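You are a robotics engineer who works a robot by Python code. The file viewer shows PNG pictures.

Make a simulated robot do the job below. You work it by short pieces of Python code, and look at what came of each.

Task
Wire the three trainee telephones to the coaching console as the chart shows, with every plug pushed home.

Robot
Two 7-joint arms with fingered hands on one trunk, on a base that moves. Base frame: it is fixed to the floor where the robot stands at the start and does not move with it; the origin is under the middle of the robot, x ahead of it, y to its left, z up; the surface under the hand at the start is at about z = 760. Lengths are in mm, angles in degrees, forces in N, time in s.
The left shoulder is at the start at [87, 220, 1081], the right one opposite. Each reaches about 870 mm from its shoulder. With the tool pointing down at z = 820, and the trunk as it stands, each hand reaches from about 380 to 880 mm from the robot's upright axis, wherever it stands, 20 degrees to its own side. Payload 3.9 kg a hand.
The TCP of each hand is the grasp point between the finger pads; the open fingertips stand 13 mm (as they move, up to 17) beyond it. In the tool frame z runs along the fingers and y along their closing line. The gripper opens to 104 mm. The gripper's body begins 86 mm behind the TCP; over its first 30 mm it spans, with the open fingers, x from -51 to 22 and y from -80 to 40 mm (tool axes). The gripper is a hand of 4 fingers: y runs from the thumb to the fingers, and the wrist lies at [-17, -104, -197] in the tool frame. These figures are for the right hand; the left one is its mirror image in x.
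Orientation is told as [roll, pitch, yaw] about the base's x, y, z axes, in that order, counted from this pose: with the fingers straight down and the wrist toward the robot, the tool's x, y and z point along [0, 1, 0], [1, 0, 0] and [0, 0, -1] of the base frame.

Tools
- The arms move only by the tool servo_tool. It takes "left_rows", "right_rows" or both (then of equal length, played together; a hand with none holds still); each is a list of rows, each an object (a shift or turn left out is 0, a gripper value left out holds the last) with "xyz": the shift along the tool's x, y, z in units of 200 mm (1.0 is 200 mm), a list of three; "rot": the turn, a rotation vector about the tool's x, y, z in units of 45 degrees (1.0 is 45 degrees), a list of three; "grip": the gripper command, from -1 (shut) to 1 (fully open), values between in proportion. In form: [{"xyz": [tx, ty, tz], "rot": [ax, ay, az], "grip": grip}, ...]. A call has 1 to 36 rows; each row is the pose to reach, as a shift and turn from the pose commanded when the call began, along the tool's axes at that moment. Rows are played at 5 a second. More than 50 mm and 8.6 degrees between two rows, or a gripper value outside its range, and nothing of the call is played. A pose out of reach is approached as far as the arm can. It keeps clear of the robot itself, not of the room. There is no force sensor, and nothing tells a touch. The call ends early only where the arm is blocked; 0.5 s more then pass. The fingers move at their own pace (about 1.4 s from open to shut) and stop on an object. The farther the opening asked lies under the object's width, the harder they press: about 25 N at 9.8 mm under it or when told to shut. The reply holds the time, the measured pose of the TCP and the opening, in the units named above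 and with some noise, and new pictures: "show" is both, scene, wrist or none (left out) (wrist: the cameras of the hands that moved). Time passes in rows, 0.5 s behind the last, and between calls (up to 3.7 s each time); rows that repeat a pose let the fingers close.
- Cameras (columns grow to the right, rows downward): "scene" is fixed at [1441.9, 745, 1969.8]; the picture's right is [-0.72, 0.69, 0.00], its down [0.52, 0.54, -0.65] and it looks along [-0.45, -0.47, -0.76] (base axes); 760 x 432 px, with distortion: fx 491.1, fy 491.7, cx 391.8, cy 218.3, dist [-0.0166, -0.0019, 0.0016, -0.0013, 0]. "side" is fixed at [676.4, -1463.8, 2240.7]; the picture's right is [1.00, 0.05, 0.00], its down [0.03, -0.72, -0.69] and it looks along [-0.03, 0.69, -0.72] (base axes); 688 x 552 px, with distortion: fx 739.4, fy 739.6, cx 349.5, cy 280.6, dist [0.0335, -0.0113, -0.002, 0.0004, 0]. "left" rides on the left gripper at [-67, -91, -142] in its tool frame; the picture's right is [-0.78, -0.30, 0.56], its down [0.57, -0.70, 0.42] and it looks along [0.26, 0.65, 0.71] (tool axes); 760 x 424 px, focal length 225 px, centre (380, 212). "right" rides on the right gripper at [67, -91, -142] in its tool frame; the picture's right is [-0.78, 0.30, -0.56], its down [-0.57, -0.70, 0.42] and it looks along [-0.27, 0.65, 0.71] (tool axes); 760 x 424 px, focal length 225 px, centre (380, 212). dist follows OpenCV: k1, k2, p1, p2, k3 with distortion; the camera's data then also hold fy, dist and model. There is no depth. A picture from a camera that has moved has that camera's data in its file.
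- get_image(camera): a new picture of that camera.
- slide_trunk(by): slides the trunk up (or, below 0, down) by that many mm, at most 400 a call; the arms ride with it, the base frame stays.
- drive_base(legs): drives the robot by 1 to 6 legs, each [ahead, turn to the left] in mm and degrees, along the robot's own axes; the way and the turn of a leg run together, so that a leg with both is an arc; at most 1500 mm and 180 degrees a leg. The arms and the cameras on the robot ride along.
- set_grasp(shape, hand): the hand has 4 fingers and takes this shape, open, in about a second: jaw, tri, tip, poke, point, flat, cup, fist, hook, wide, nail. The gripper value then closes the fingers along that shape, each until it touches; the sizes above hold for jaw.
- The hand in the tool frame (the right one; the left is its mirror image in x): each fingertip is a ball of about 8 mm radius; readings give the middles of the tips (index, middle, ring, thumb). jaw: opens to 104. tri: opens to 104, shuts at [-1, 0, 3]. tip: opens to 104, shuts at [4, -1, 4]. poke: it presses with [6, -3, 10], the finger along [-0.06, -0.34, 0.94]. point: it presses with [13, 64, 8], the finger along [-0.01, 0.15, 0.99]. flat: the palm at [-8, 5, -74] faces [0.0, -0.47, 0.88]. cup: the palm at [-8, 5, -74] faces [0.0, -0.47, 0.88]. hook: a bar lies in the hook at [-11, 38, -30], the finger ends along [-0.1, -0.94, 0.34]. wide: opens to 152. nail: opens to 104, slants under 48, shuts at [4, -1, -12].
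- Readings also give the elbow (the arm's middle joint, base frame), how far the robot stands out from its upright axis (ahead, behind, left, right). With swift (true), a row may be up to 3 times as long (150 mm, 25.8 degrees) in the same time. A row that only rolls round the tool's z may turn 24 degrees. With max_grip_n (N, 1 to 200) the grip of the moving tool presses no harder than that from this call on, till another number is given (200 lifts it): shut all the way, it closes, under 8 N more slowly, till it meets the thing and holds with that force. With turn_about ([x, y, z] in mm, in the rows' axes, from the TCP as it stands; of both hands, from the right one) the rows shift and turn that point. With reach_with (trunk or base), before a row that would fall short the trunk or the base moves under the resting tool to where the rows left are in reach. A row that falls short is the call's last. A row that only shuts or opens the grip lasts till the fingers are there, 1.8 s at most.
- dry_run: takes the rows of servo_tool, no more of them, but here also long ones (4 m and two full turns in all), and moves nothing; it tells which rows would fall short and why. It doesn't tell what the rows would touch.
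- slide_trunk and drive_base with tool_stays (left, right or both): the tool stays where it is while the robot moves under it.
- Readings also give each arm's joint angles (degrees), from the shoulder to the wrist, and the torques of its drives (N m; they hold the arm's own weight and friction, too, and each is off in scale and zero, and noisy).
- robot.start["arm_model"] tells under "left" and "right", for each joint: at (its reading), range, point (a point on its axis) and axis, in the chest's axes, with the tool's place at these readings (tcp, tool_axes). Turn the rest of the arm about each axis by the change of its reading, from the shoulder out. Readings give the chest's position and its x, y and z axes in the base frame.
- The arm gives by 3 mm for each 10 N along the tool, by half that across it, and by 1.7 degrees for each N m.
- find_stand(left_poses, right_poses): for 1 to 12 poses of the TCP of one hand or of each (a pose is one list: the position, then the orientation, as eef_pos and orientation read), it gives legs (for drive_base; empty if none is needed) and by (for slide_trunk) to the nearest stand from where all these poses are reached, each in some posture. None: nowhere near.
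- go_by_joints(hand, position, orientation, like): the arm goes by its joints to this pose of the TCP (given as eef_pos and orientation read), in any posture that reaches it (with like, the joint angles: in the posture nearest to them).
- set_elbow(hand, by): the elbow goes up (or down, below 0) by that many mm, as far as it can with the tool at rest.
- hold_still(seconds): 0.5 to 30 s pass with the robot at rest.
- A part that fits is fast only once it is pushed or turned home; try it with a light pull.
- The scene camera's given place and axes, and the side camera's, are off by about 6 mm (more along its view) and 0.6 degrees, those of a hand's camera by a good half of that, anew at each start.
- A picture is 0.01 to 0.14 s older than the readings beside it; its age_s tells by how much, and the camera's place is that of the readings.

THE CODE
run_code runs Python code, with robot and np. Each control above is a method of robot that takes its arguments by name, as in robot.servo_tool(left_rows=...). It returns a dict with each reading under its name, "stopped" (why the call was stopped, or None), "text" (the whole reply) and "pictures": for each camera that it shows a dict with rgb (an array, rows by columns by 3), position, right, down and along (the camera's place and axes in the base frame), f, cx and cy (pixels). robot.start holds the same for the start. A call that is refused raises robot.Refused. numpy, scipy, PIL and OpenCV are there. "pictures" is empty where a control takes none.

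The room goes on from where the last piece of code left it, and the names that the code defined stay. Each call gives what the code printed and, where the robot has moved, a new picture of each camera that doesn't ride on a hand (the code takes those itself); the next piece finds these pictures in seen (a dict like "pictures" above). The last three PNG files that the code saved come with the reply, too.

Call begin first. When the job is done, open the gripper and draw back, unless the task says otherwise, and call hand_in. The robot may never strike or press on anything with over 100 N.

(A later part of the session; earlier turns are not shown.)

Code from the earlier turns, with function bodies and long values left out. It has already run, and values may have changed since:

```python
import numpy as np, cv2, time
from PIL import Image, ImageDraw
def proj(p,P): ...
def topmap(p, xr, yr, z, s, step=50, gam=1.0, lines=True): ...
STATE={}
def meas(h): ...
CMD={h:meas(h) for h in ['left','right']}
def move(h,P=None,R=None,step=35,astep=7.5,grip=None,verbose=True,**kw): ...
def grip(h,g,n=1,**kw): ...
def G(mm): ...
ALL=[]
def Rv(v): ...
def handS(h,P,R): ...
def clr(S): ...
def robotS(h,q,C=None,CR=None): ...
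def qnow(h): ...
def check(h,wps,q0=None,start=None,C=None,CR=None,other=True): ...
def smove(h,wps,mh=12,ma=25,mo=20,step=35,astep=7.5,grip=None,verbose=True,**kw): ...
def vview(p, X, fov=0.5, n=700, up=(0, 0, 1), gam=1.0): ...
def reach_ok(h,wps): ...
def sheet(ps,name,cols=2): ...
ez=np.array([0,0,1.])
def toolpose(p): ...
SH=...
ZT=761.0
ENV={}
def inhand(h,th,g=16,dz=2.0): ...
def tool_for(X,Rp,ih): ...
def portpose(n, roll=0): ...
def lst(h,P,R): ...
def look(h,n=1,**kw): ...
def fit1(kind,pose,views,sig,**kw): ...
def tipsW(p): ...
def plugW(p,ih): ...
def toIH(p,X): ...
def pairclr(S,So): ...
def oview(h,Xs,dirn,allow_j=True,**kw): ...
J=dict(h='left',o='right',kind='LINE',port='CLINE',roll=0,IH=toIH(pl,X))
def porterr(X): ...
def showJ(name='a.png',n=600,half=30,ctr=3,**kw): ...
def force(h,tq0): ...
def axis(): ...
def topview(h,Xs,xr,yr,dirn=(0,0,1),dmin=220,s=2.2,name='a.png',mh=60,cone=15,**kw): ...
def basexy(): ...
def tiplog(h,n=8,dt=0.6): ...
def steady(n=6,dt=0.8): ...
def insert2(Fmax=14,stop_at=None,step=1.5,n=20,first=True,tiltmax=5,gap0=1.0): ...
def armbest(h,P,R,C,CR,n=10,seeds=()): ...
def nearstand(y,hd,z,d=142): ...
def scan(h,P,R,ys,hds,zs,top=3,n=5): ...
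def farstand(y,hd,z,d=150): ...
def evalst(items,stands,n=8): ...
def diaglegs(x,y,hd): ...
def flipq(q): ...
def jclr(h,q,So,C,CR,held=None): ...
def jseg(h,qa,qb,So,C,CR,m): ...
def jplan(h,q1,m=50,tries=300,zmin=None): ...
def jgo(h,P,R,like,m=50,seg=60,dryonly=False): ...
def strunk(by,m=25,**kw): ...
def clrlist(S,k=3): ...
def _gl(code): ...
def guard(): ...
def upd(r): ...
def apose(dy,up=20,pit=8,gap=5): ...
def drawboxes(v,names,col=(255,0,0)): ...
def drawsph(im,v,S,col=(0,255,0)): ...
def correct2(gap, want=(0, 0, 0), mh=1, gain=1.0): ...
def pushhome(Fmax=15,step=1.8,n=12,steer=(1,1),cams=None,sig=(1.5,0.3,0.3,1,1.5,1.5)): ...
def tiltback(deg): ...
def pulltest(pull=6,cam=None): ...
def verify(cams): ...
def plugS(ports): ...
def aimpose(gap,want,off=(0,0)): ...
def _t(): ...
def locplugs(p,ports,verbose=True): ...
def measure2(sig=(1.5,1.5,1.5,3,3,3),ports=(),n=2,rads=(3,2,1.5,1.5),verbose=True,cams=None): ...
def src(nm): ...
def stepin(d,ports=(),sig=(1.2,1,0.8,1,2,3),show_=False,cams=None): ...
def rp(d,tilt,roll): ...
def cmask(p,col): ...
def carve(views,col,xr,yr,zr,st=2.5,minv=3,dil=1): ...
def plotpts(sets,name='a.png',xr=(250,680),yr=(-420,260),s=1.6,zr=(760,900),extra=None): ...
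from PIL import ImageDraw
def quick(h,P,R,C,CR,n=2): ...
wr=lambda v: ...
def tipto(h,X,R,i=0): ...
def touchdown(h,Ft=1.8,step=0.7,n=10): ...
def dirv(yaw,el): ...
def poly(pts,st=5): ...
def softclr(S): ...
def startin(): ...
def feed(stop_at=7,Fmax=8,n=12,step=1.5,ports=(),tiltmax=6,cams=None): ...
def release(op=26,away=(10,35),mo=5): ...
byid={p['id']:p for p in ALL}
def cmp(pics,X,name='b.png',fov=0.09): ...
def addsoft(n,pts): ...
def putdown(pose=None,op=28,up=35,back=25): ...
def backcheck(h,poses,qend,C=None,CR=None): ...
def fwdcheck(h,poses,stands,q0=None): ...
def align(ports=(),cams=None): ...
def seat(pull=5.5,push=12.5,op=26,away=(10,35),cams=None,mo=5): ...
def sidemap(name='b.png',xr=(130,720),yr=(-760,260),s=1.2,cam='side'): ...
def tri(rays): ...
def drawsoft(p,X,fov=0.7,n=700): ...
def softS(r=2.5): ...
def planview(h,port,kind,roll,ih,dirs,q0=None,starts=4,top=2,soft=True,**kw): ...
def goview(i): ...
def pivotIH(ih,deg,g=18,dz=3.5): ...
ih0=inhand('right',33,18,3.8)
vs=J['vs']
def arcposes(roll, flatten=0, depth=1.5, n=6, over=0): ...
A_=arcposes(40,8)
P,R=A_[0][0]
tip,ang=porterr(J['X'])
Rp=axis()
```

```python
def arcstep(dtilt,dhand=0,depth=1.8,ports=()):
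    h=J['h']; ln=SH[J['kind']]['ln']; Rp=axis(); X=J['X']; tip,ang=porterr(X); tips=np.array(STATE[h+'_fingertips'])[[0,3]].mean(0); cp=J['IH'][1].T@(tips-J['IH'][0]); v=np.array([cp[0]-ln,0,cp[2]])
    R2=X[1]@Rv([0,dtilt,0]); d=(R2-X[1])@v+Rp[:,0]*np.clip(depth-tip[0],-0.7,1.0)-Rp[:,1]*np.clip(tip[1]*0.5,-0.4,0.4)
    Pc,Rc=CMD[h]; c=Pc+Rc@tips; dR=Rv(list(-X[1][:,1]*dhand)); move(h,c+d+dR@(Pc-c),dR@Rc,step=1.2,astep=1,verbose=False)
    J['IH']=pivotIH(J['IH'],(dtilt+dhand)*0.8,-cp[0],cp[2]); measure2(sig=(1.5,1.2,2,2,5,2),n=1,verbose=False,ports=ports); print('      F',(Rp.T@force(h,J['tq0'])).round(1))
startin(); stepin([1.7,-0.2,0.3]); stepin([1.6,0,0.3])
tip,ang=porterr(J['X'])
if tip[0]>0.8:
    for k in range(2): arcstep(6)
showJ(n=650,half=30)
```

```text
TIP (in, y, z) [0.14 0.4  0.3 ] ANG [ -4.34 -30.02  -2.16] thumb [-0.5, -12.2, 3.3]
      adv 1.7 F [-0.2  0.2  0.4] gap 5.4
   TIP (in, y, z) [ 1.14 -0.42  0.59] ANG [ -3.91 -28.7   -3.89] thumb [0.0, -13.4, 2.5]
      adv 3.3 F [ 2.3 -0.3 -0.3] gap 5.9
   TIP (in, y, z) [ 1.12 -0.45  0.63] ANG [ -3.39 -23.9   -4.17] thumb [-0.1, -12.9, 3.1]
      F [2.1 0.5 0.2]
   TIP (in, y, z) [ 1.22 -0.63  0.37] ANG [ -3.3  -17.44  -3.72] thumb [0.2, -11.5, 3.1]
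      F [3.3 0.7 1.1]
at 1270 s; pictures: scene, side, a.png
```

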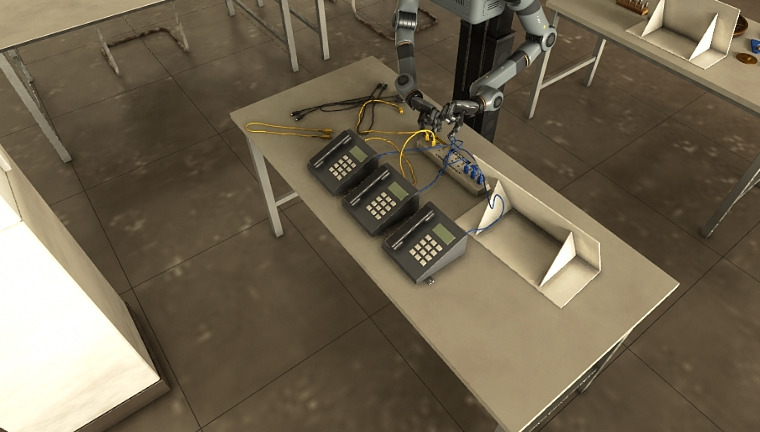

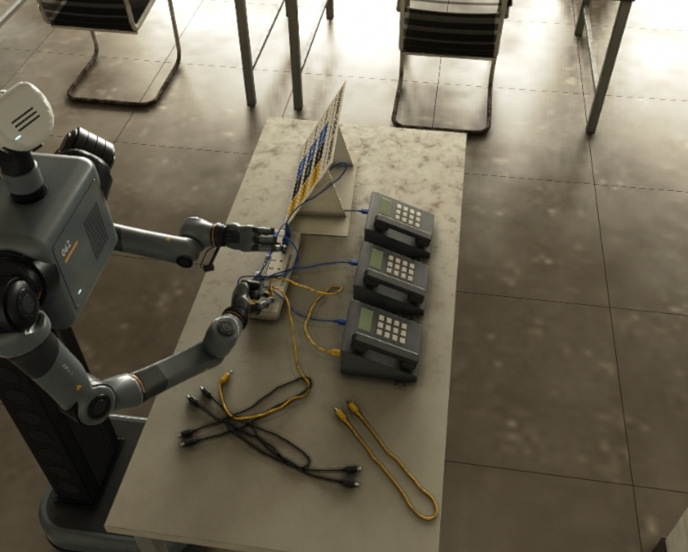

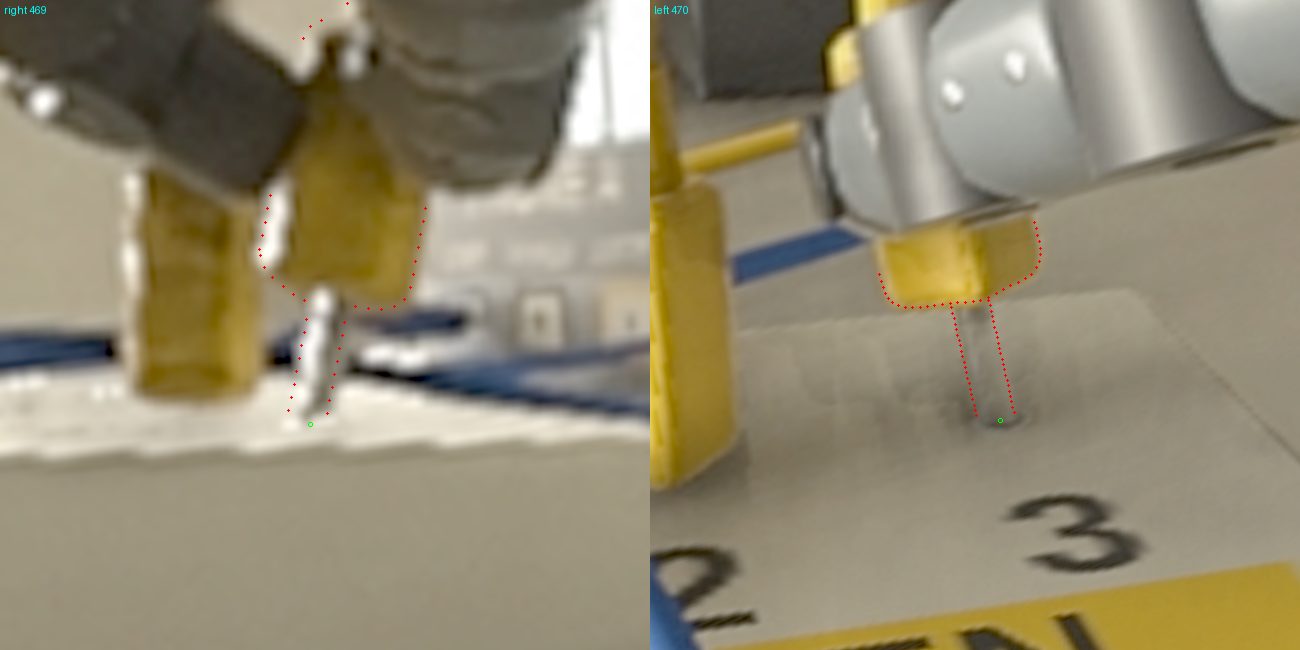

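```python
for k in range(4):
    tip,ang=porterr(J['X'])
    if abs(ang[1])<1.5: break
    move('right',CMD['right'][0]+axis()[:,1]*np.clip(np.radians(ang[2])*15,-0.7,0.7),step=1,verbose=False)
    arcstep(min(6,-ang[1]),dhand=3 if k<3 else 0,depth=max(1.2,tip[0]))
showJ(n=650,half=30); print('tips in plug',[(J['X'][1].T@(t-J['X'][0])).round(1) for t in tipsW(J['vs'][0])],clrlist(handS('right',*meas('right')),3))
```

```text
TIP (in, y, z) [ 1.64 -0.59  0.24] ANG [ -3.42 -12.04  -3.03] thumb [0.1, -11.8, 2.5]
      F [1.9 1.6 0.8]
   TIP (in, y, z) [ 1.97 -0.19  1.01] ANG [-2.63 -6.3  -2.42] thumb [0.0, -13.2, 2.9]
      F [0.5 2.3 0.4]
   TIP (in, y, z) [ 2.33 -0.21  0.1 ] ANG [-1.79  2.16 -2.19] thumb [0.0, -13.2, 2.9]
      F [-0.9  4.3  2.3]
   TIP (in, y, z) [ 2.17 -0.26  0.19] ANG [-0.95 -1.17 -1.74] thumb [1.5, -13.4, 3.7]
      F [-1.6  4.8  2.7]
tips in plug [array([-16. , -10.5,   4.3]), array([-15.2,  13.8,   3.7])] [(11.8, 0, 'pLISTEN2'), (15.4, 0, 'bLISTEN2'), (19.1, 8, 'console')]
at 1278 s; pictures: scene, side, a.png
```

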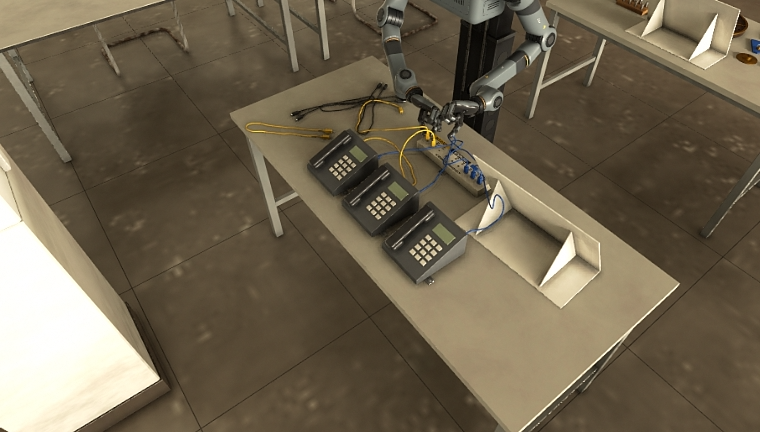

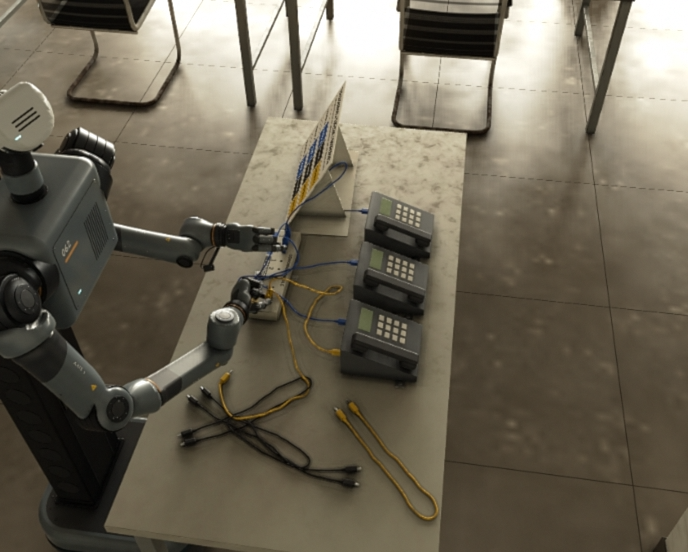

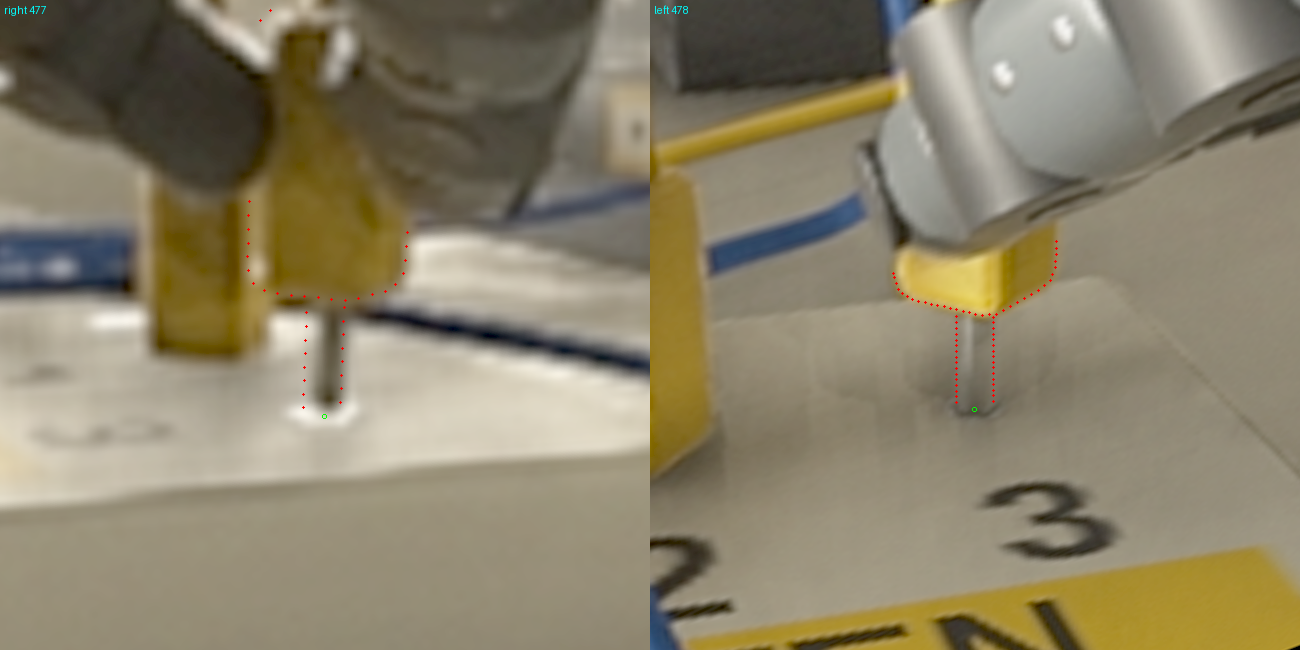

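```python
startin(); ok=feed(6.5,8); print(ok)
if ok:
    grip('right',-1,2,max_grip_n=19); print(feed(13.0,14.5,n=11))
showJ(n=650,half=28)
```

```text
TIP (in, y, z) [ 2.37 -0.66  0.23] ANG [-0.73 -0.91 -0.71] thumb [0.2, -12.6, 3.0]
      adv 1.5 F [ 2.  -1.1 -2. ] gap 6.4
   TIP (in, y, z) [ 3.01 -0.46  0.12] ANG [-0.78  0.57  1.44] thumb [-0.6, -11.1, 2.9]
      adv 3.0 F [ 2.5  0.1 -1.9] gap 4.7
   TIP (in, y, z) [ 3.67 -0.34 -0.06] ANG [-1.08  1.25  1.23] thumb [-0.6, -11.1, 2.9]
      adv 4.5 F [ 3.2  1.1 -1.3] gap 4.8
   TIP (in, y, z) [ 6.36 -0.58 -0.1 ] ANG [-0.9   0.59 -0.5 ] thumb [0.0, -12.3, 3.2]
      adv 6.0 F [ 2.8  0.1 -1.7] gap 4.8
   TIP (in, y, z) [ 6.64 -0.13  1.98] ANG [-1.1  -2.69  0.36] thumb [0.0, -12.3, 3.2]
      adv 7.5 F [ 4.   0.1 -1.9] gap 4.8
True
   TIP (in, y, z) [ 7.21 -0.69  0.33] ANG [-1.53 -0.35  1.  ] thumb [-0.9, -11.0, 1.5]
      adv 9.0 F [ 4.9  1.  -1.3] gap 4.7
   TIP (in, y, z) [ 7.88 -0.76  0.06] ANG [-1.33  0.83  0.65] thumb [0.2, -11.3, 3.3]
      adv 10.5 F [ 7.1  0.2 -1.7] gap 5.0
   TIP (in, y, z) [ 8.23 -0.23  1.19] ANG [-1.42 -1.04  1.57] thumb [0.2, -11.3, 3.3]
      adv 12.0 F [ 9.2 -0.4 -2.6] gap 5.0
   TIP (in, y, z) [8.49 0.07 2.13] ANG [-1.52 -1.32  1.47] thumb [-1.6, -10.8, 1.7]
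      adv 13.5 F [10.3  0.1 -2.7] gap 4.9
   TIP (in, y, z) [8.94 0.38 1.96] ANG [-1.68 -1.08  1.01] thumb [0.3, -11.1, 3.1]
      adv 15.0 F [11.5  0.1 -2.6] gap 4.9
   TIP (in, y, z) [11.56  0.12  1.38] ANG [-1.55 -0.12  0.53] thumb [0.3, -11.1, 3.1]
      adv 16.5 F [ 9.2  0.4 -1.8] gap 4.9
   TIP (in, y, z) [12.69 -0.2   1.17] ANG [-1.77  0.25  0.03] thumb [0.3, -11.1, 3.1]
      adv 18.0 F [10.5  0.2 -1.6] gap 4.9
   TIP (in, y, z) [12.93 -0.23  0.72] ANG [-1.92  0.74  0.2 ] thumb [0.3, -11.1, 3.1]
      adv 19.5 F [12.1  0.1 -2.1] gap 4.9
   TIP (in, y, z) [12.69 -0.14  1.03] ANG [-2.14  0.25  0.69] thumb [0.3, -11.1, 3.1]
      adv 21.0 F [16.  -0.6 -2.7] gap 4.9
force
False
at 1295 s; pictures: scene, side, a.png
```

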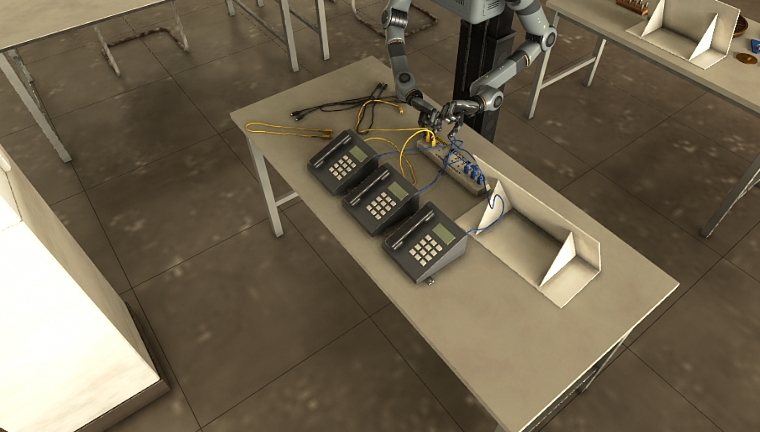

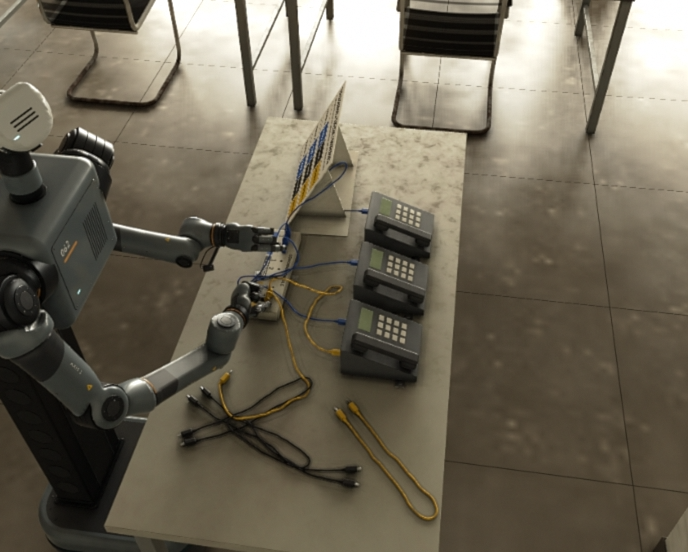

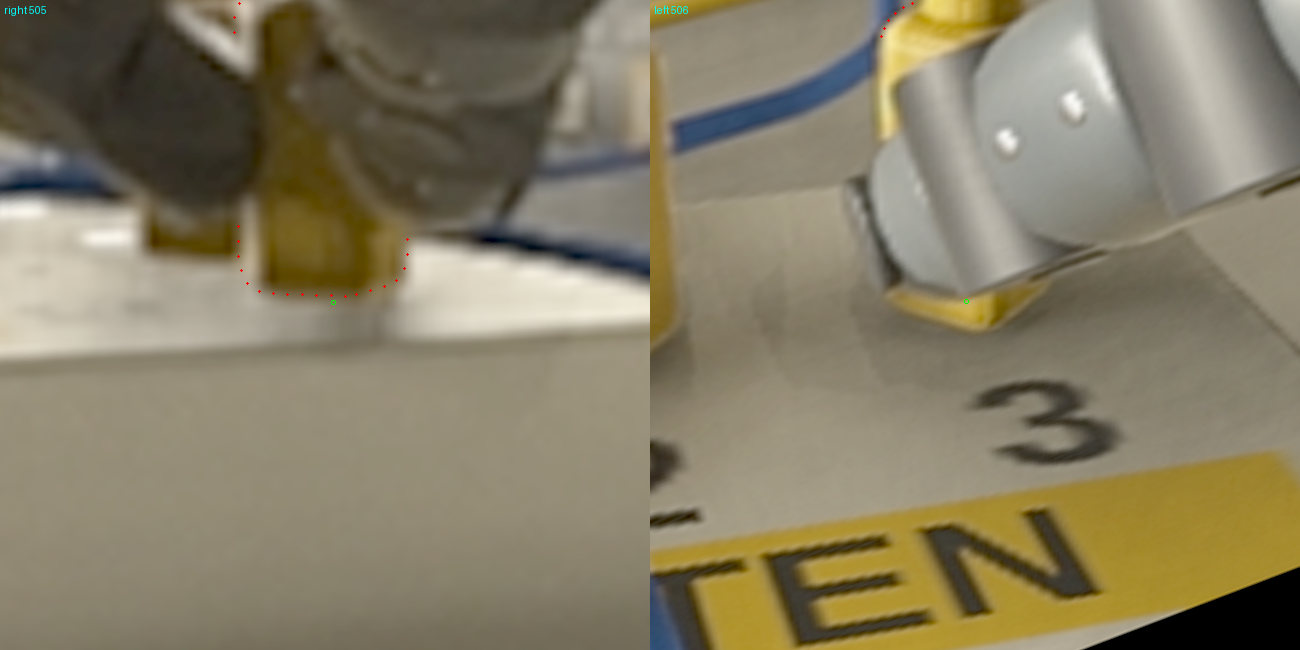

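```python
seat(op=22,away=(10,38))
```

```text
forces [np.float64(13.6), np.float64(-4.8), np.float64(11.5)]
away (12.2, 8, 'console') 72
fit LISTEN [(510, 13, 30), (511, 134, 175)] dx [-0.36 -0.07  0.27 -8.15  0.51 -0.73] sd [0.09 0.13 0.09 0.77 0.4  0.71] {}
SEATED gap -0.86 (array([12.94, -0.41,  0.06]), array([-8.15,  0.51, -0.73]))
at 1308 s; pictures: scene, side, a.png, b.png
```

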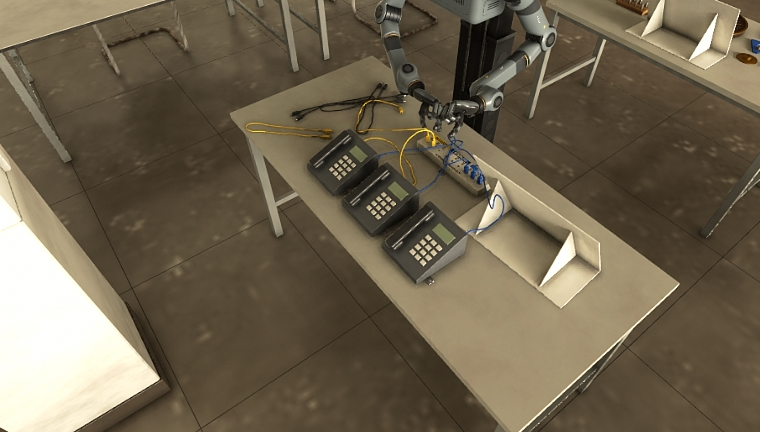

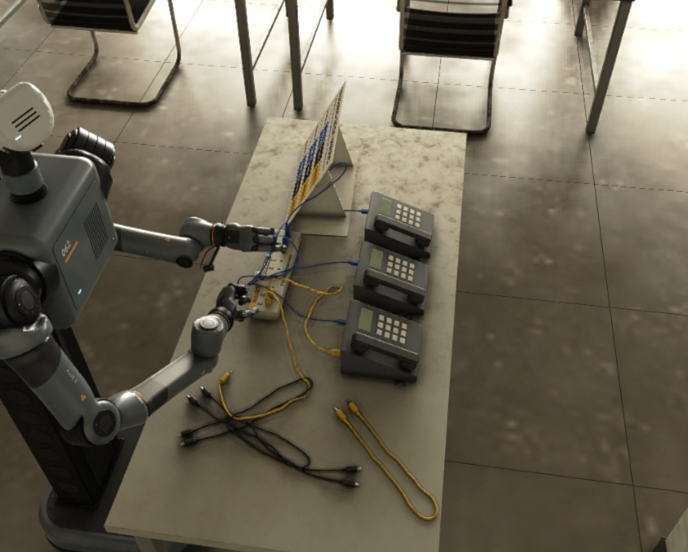

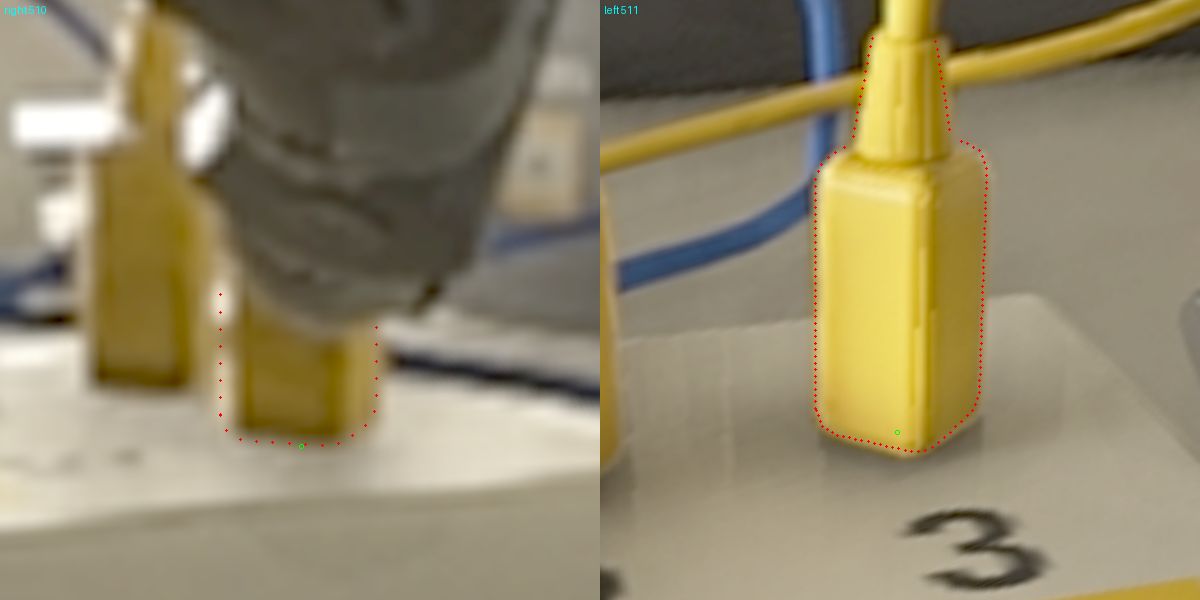

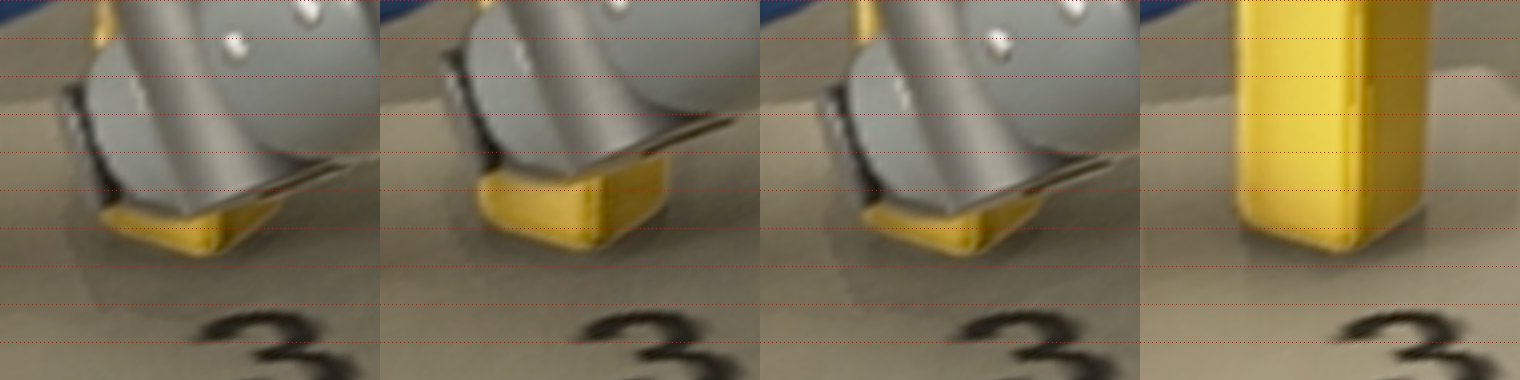

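```python
P,R=CMD['left']; w=[(P+np.array([-20,20,70]),R),(P+np.array([-10,30,150]),R)]; print(check('left',w)); smove('left',w,verbose=False)
P,R=CMD['right']; w=[(P+np.array([-20,-40,60]),R),(P+np.array([30,-150,170]),R)]; print(check('right',w)); smove('right',w,verbose=False)
p=topview('right',[[430,-500,765],[240,-570,765],[660,-650,765],[320,-360,765],[540,-380,765]],(200,720),(-720,-280),dirn=(-0.1,0,1),dmin=260,s=2.6,mh=60,cone=20,iters=900)
```

```text
{'hand': (97.1, 1, 'bLISTEN2'), 'arm': (151.7, 9, 'table'), 'marg': 2, 'ikerr': np.float64(0.0), 'other': 79, 'self': 54, 'q': array([-48.,  20.,   6., 142.,  -4.,  -2., -19.])}
{'hand': (32.6, 0, 'console'), 'arm': (128.8, 9, 'table'), 'marg': 29, 'ikerr': np.float64(0.0), 'other': 155, 'self': 79, 'q': array([ 36.,  56., -67., 115., -55.,  16.,  51.])}
  cand 5.62 pen 0.0 L 279 ang 5 [ 376. -588.  871.] [ -2.  22. -41.] [  20.   52.  -32.  113. -141.   96. -104.]
loc 512 right no features
at 1317 s; pictures: scene, side, a.png
```

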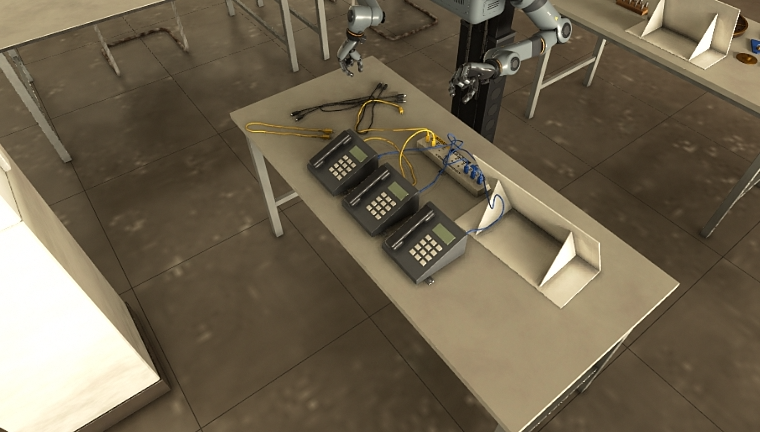

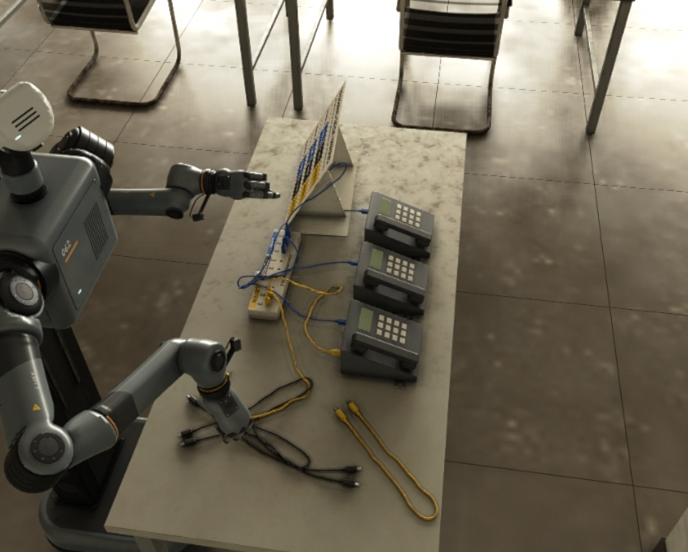

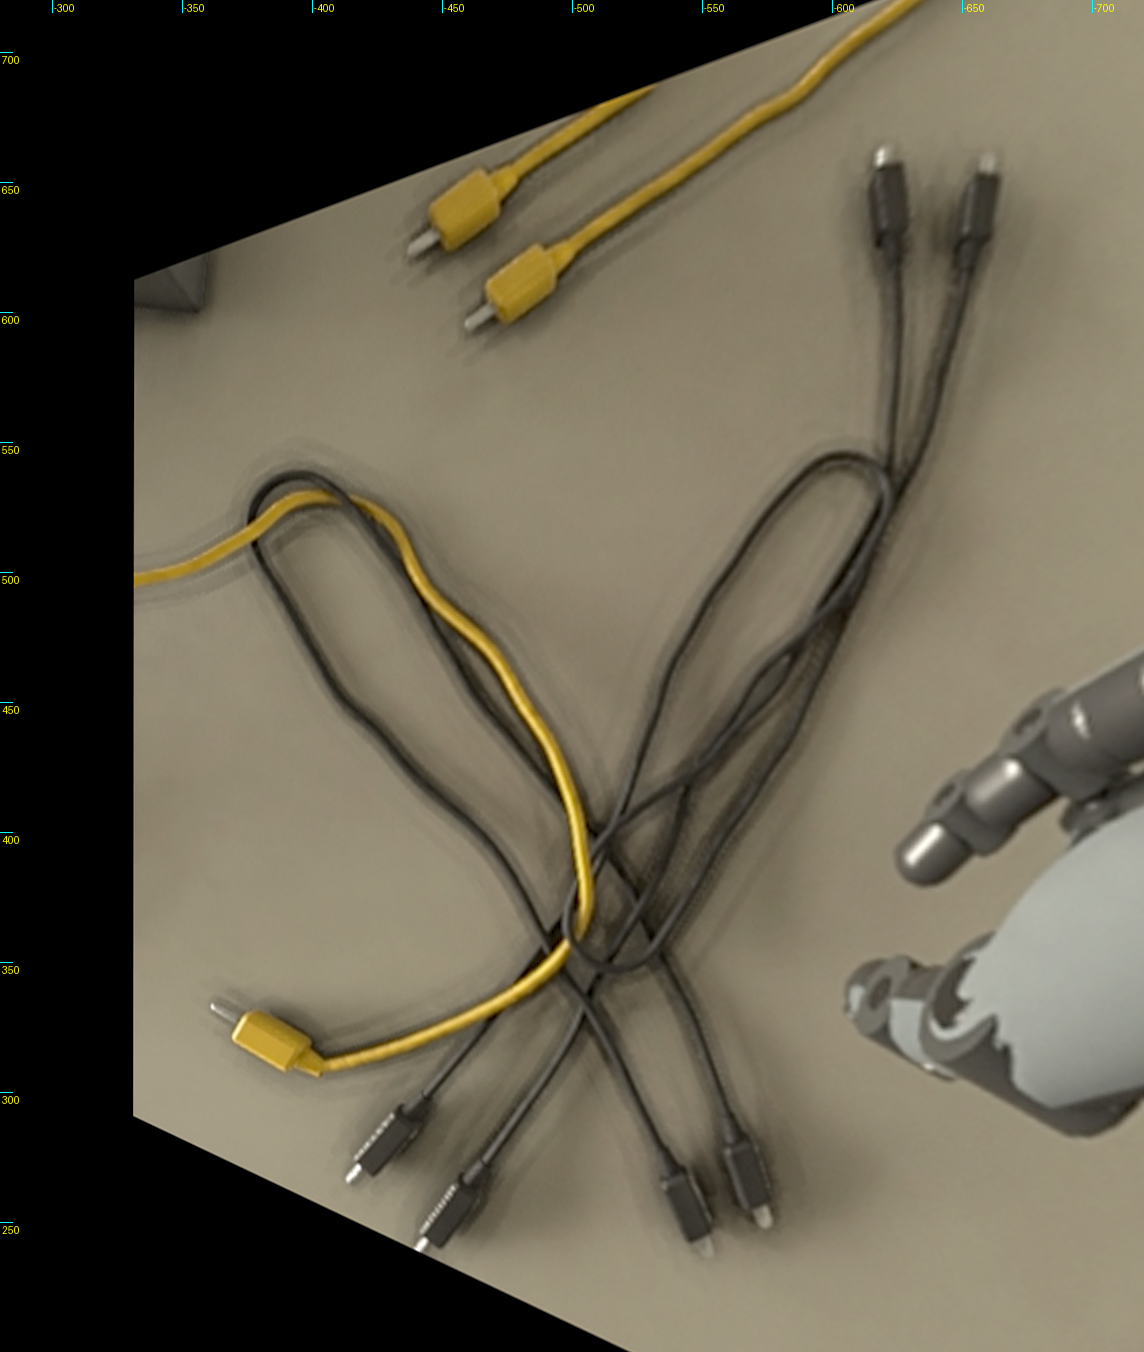

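```python
ps=[]
for X in ([505,-420,768],[375,-510,770]):
    if oview('right',[X,np.array(X)+[35,0,0],np.array(X)-[35,0,0]],(-0.3,0.1,1),dmin=130,mh=35,cone=25):
        p=look('right',n=3,verbose=False); ps.append(vview(p,X,0.42,750,up=(1,0,0),gam=0.55)); print(p['position'])
sheet(ps,'a.png',2)
```

```text
cand 4.40 pen 0.0 L 134 ang 7 [ 499. -562.  819.] [-36.  -2. -24.] [  56.   28.  -91.   84.   25. -101.   88.]
[ 464.68 -392.22  892.86]
  cand 4.29 pen 0.0 L 133 ang 10 [ 334. -655.  824.] [-39.   2. -40.] [  87.   41. -131.  119.   61.  -89.  128.]
[ 354.89 -484.15  900.31]
at 1321 s; pictures: scene, side, a.png
```

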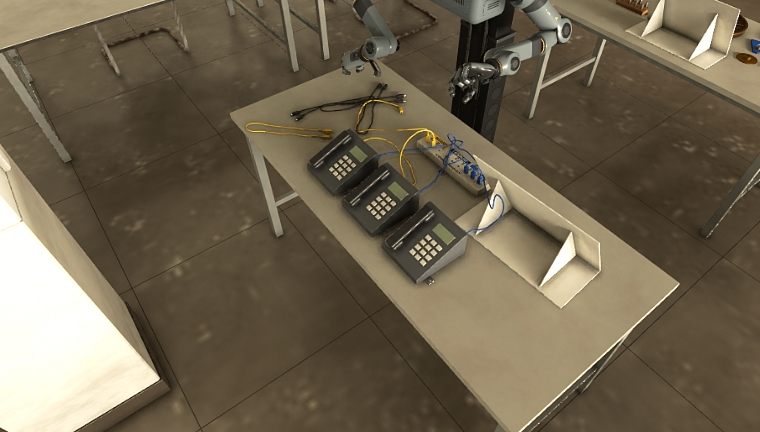

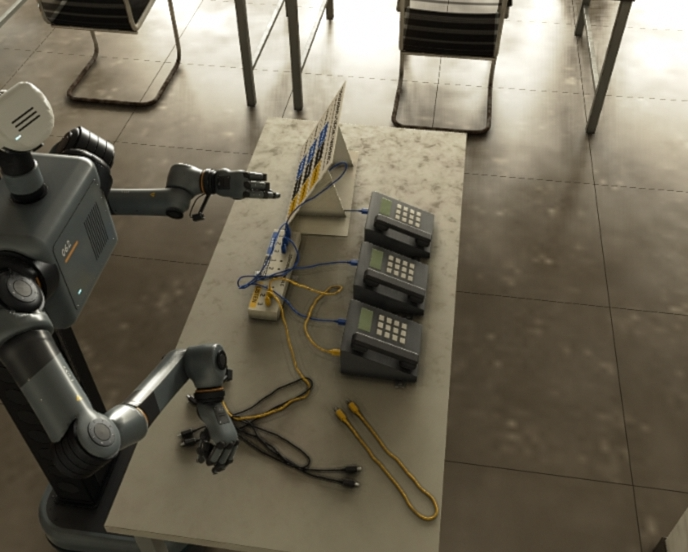

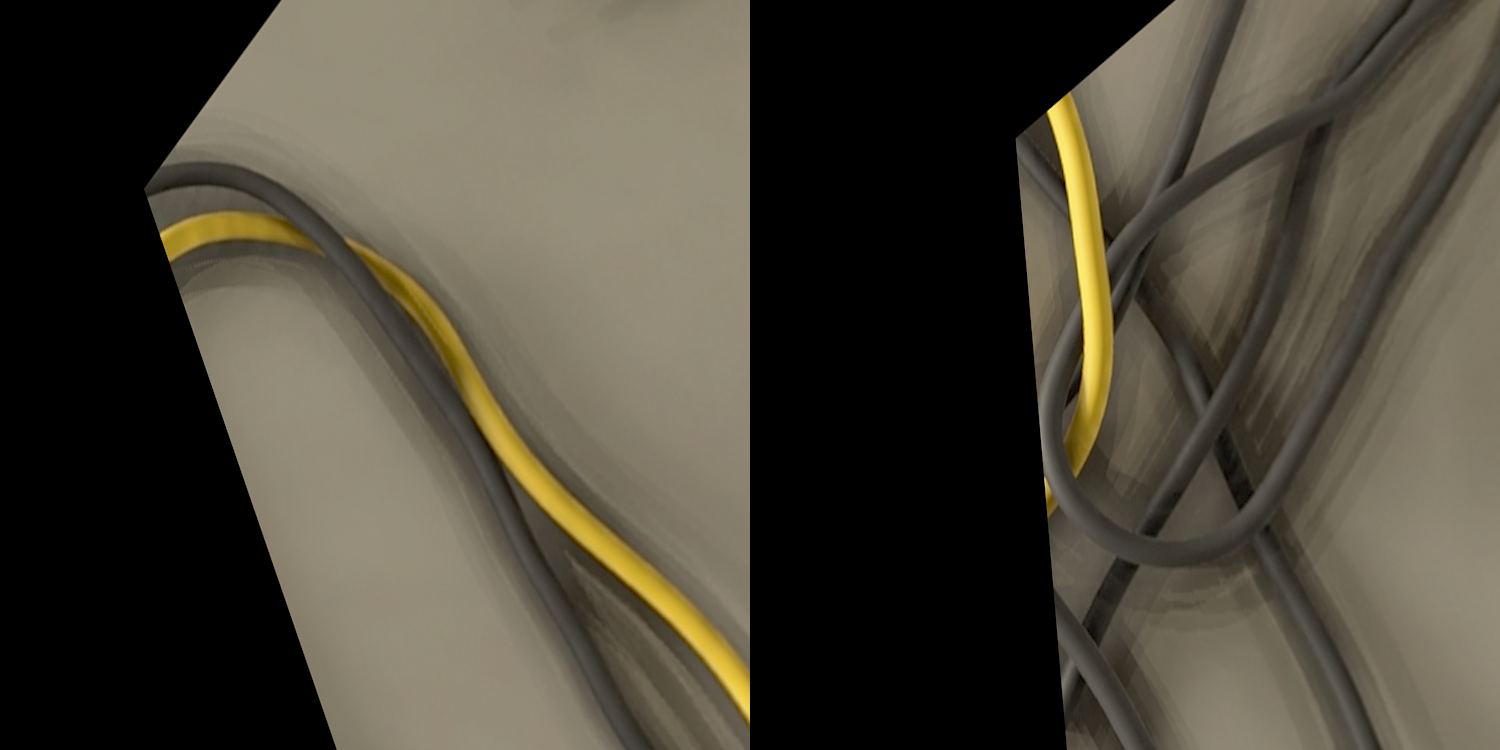

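```python
import types
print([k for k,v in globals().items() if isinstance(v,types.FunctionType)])
pT=[byid.get(i) or [p for p in ALL if p['id']==i][0] for i in (512,513,514)]
P,R=CMD['right']; smove('right',[(P+np.array([0,45,15]),R)],verbose=False); pT.append(look('right',n=3,verbose=False))
smove('right',[(P+np.array([-70,60,15]),R)],verbose=False); pT.append(look('right',n=3,verbose=False))
sheet([np.array(topmap(p,(290,450),(-590,-440),ZT+8,4.6,20,gam=0.55,lines=False)) for p in pT[3:]],'a.png',2); print([p['position'] for p in pT])
```

```text
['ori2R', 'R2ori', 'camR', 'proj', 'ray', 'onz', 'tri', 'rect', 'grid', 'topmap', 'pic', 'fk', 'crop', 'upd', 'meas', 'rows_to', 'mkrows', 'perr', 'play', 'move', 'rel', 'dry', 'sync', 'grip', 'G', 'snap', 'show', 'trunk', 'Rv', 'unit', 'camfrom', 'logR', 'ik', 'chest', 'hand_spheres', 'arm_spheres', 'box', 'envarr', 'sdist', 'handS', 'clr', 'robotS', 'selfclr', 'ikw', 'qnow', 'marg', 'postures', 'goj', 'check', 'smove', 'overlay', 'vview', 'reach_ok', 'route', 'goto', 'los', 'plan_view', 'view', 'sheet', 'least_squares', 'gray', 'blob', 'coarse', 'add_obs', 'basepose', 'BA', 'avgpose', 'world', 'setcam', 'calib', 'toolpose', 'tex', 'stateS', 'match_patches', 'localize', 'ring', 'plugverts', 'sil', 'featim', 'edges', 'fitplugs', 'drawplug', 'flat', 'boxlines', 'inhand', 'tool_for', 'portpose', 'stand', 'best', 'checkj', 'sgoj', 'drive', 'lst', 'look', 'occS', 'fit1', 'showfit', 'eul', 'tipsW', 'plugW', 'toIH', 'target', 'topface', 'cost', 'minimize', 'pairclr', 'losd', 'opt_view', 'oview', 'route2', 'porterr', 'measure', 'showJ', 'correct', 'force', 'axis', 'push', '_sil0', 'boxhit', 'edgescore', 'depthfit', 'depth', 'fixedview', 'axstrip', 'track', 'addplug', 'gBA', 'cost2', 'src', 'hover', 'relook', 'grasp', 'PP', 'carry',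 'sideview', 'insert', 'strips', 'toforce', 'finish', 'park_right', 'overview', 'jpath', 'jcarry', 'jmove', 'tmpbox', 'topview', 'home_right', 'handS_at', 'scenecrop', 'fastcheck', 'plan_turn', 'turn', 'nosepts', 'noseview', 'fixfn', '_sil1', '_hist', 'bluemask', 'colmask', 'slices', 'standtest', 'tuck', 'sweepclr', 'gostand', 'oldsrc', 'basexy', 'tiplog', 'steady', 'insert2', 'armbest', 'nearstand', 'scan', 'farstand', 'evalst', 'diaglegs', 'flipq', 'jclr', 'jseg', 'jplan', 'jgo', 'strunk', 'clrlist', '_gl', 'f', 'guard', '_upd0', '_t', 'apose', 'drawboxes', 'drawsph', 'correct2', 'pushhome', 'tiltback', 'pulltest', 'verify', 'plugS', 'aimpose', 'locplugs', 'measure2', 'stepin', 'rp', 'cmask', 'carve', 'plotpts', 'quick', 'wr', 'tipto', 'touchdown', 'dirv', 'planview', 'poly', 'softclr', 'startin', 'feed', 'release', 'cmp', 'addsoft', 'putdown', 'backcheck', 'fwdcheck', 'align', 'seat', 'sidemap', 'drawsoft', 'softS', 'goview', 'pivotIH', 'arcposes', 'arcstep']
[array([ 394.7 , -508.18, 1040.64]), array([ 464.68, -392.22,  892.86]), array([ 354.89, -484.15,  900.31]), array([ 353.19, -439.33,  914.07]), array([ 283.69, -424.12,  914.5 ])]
at 1324 s; pictures: scene, side, a.png
```

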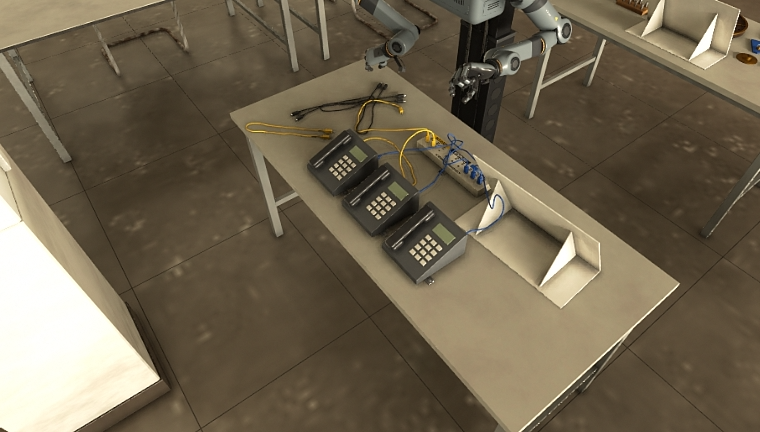

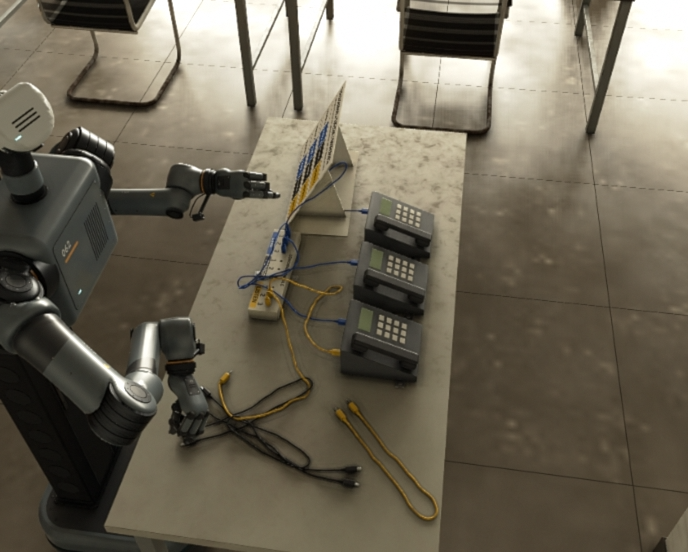

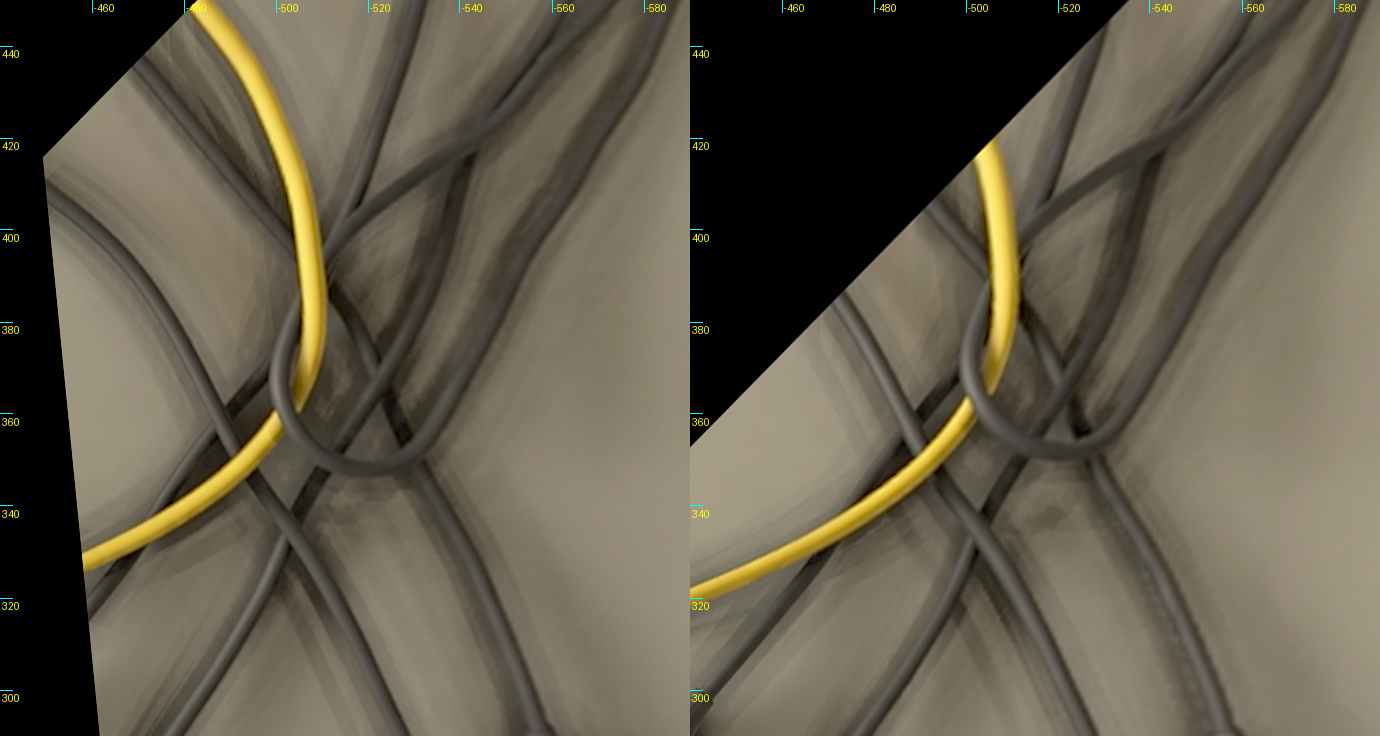

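```python
src('apose'); src('tiplog'); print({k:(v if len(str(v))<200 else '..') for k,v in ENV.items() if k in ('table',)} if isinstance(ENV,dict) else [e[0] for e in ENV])
sidemap('b.png',xr=(100,950),yr=(-900,-250),s=1.3)
```

```text
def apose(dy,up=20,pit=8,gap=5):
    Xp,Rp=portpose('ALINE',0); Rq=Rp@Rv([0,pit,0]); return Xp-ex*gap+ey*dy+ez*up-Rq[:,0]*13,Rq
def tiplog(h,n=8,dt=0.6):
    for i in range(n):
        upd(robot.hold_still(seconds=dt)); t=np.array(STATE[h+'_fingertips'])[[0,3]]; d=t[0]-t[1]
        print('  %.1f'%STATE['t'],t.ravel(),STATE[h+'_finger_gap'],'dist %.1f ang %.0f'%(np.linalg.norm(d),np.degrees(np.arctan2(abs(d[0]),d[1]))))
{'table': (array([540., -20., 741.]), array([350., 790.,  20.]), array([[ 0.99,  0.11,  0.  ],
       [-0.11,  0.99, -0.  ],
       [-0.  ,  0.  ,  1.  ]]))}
at 1324 s; pictures: b.png
```

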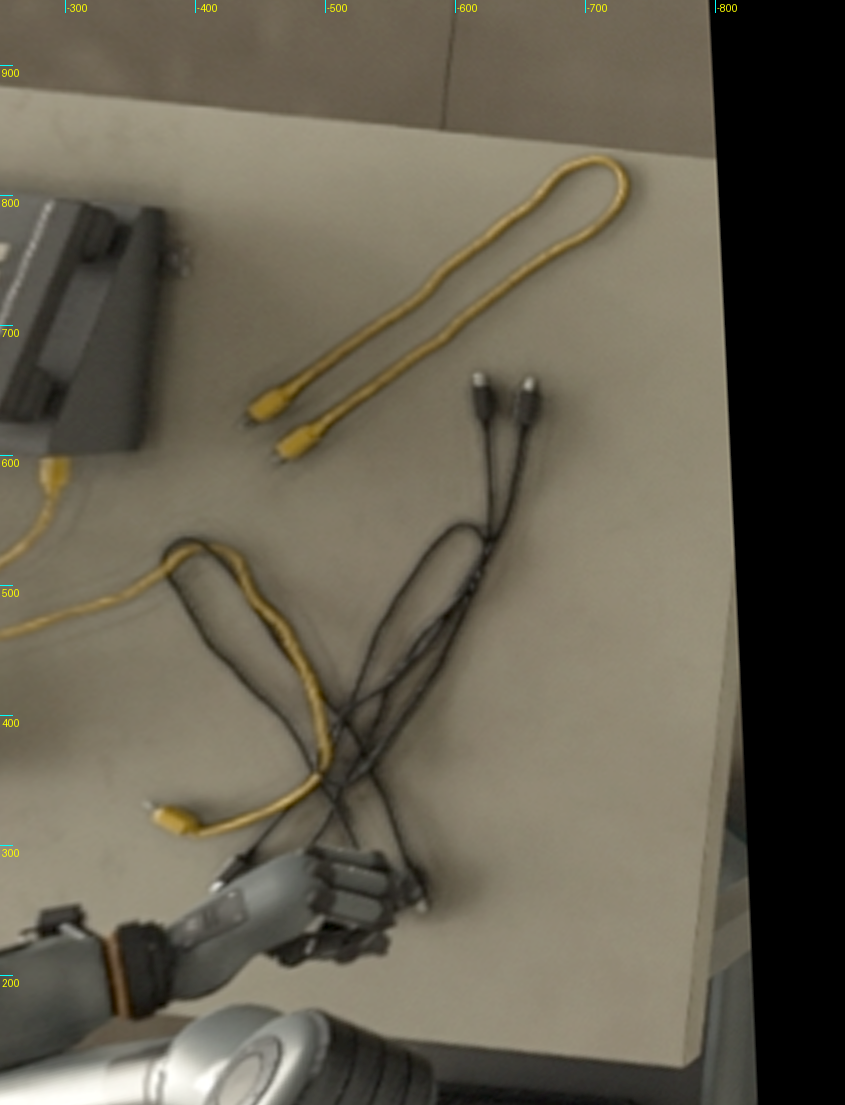

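```python
def cordpose(h,X,yaw,th=8): return tool_for(np.array(X,float),Rv([0,0,yaw]),inhand(h,th,0,0))
Xc=np.array([348.5,-516,777.5]); P,R=cordpose('right',Xc,90); lst('right',P+ez*60,R); print(qnow('right'))
P0,R0_=CMD['right']; smove('right',(P0+ez*70,R0_),verbose=False)
jgo('right',P+ez*110,R,[30,45,-70,120,10,-50,80])
path=[(P+np.array(d,float),R) for d in ([10,-15,120],[70,-100,250],[100,-170,400],[170,-225,335],[20,-220,160],[-140,-210,10])]
print(check('right',[(P,R)]+path),reach_ok('right',[(P,R)]+path))
grip('right',G(15),2); smove('right',(P+ez*22,R),mh=5,step=20,verbose=False); p=look('right',n=2,verbose=False); off=toolpose(p)[0]-CMD['right'][0]; print(off,tipsW(p))
def mark(v,pts,col='red',r=3):
    im=Image.fromarray(v['rgb']); d=ImageDraw.Draw(im)
    for u,w in proj(v,np.array(pts,float).reshape(-1,3)): d.ellipse([u-r,w-r,u+r,w+r],outline=col)
    return np.array(im)
sheet([mark(vview(p,Xc,0.3,700,gam=0.55),[Xc]+tipsW(p))],'a.png',1)
```

```text
15 215.1 74 [ -4.  43. -52. 129. -13. -73.  79.]
    11 240.5 112 [  71.   61. -125.  133.    0.  -68.  140.]
    11 249.4 112 [  99.   42. -129.  127. -153.   61.  -32.]
    2 233.0 112 [  40.   64.  -72.  130. -162.   71.  -81.]
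[  63.8   43.6 -109.7  128.    50.8 -115.4  130.9]
jgo [[77, 48, -109, 139, 64, -116, 134], [-10, 31, -44, 136, -14, -81, 63]] 42
   now [-10.5  31.3 -44.1 135.3 -13.9 -80.8  63.5]
{'hand': (8.3, 0, 'table'), 'arm': (162.6, 9, 'table'), 'marg': 2, 'ikerr': np.float64(0.2), 'other': 340, 'self': 45, 'q': array([-54.,  25.,  -4., 132.,  15., -39.,  20.])} True
[-0.76 -0.1   0.32] [array([ 363.45, -516.27,  799.5 ]), array([ 331.27, -515.64,  800.14])]
at 1332 s; pictures: scene, side, a.png
```

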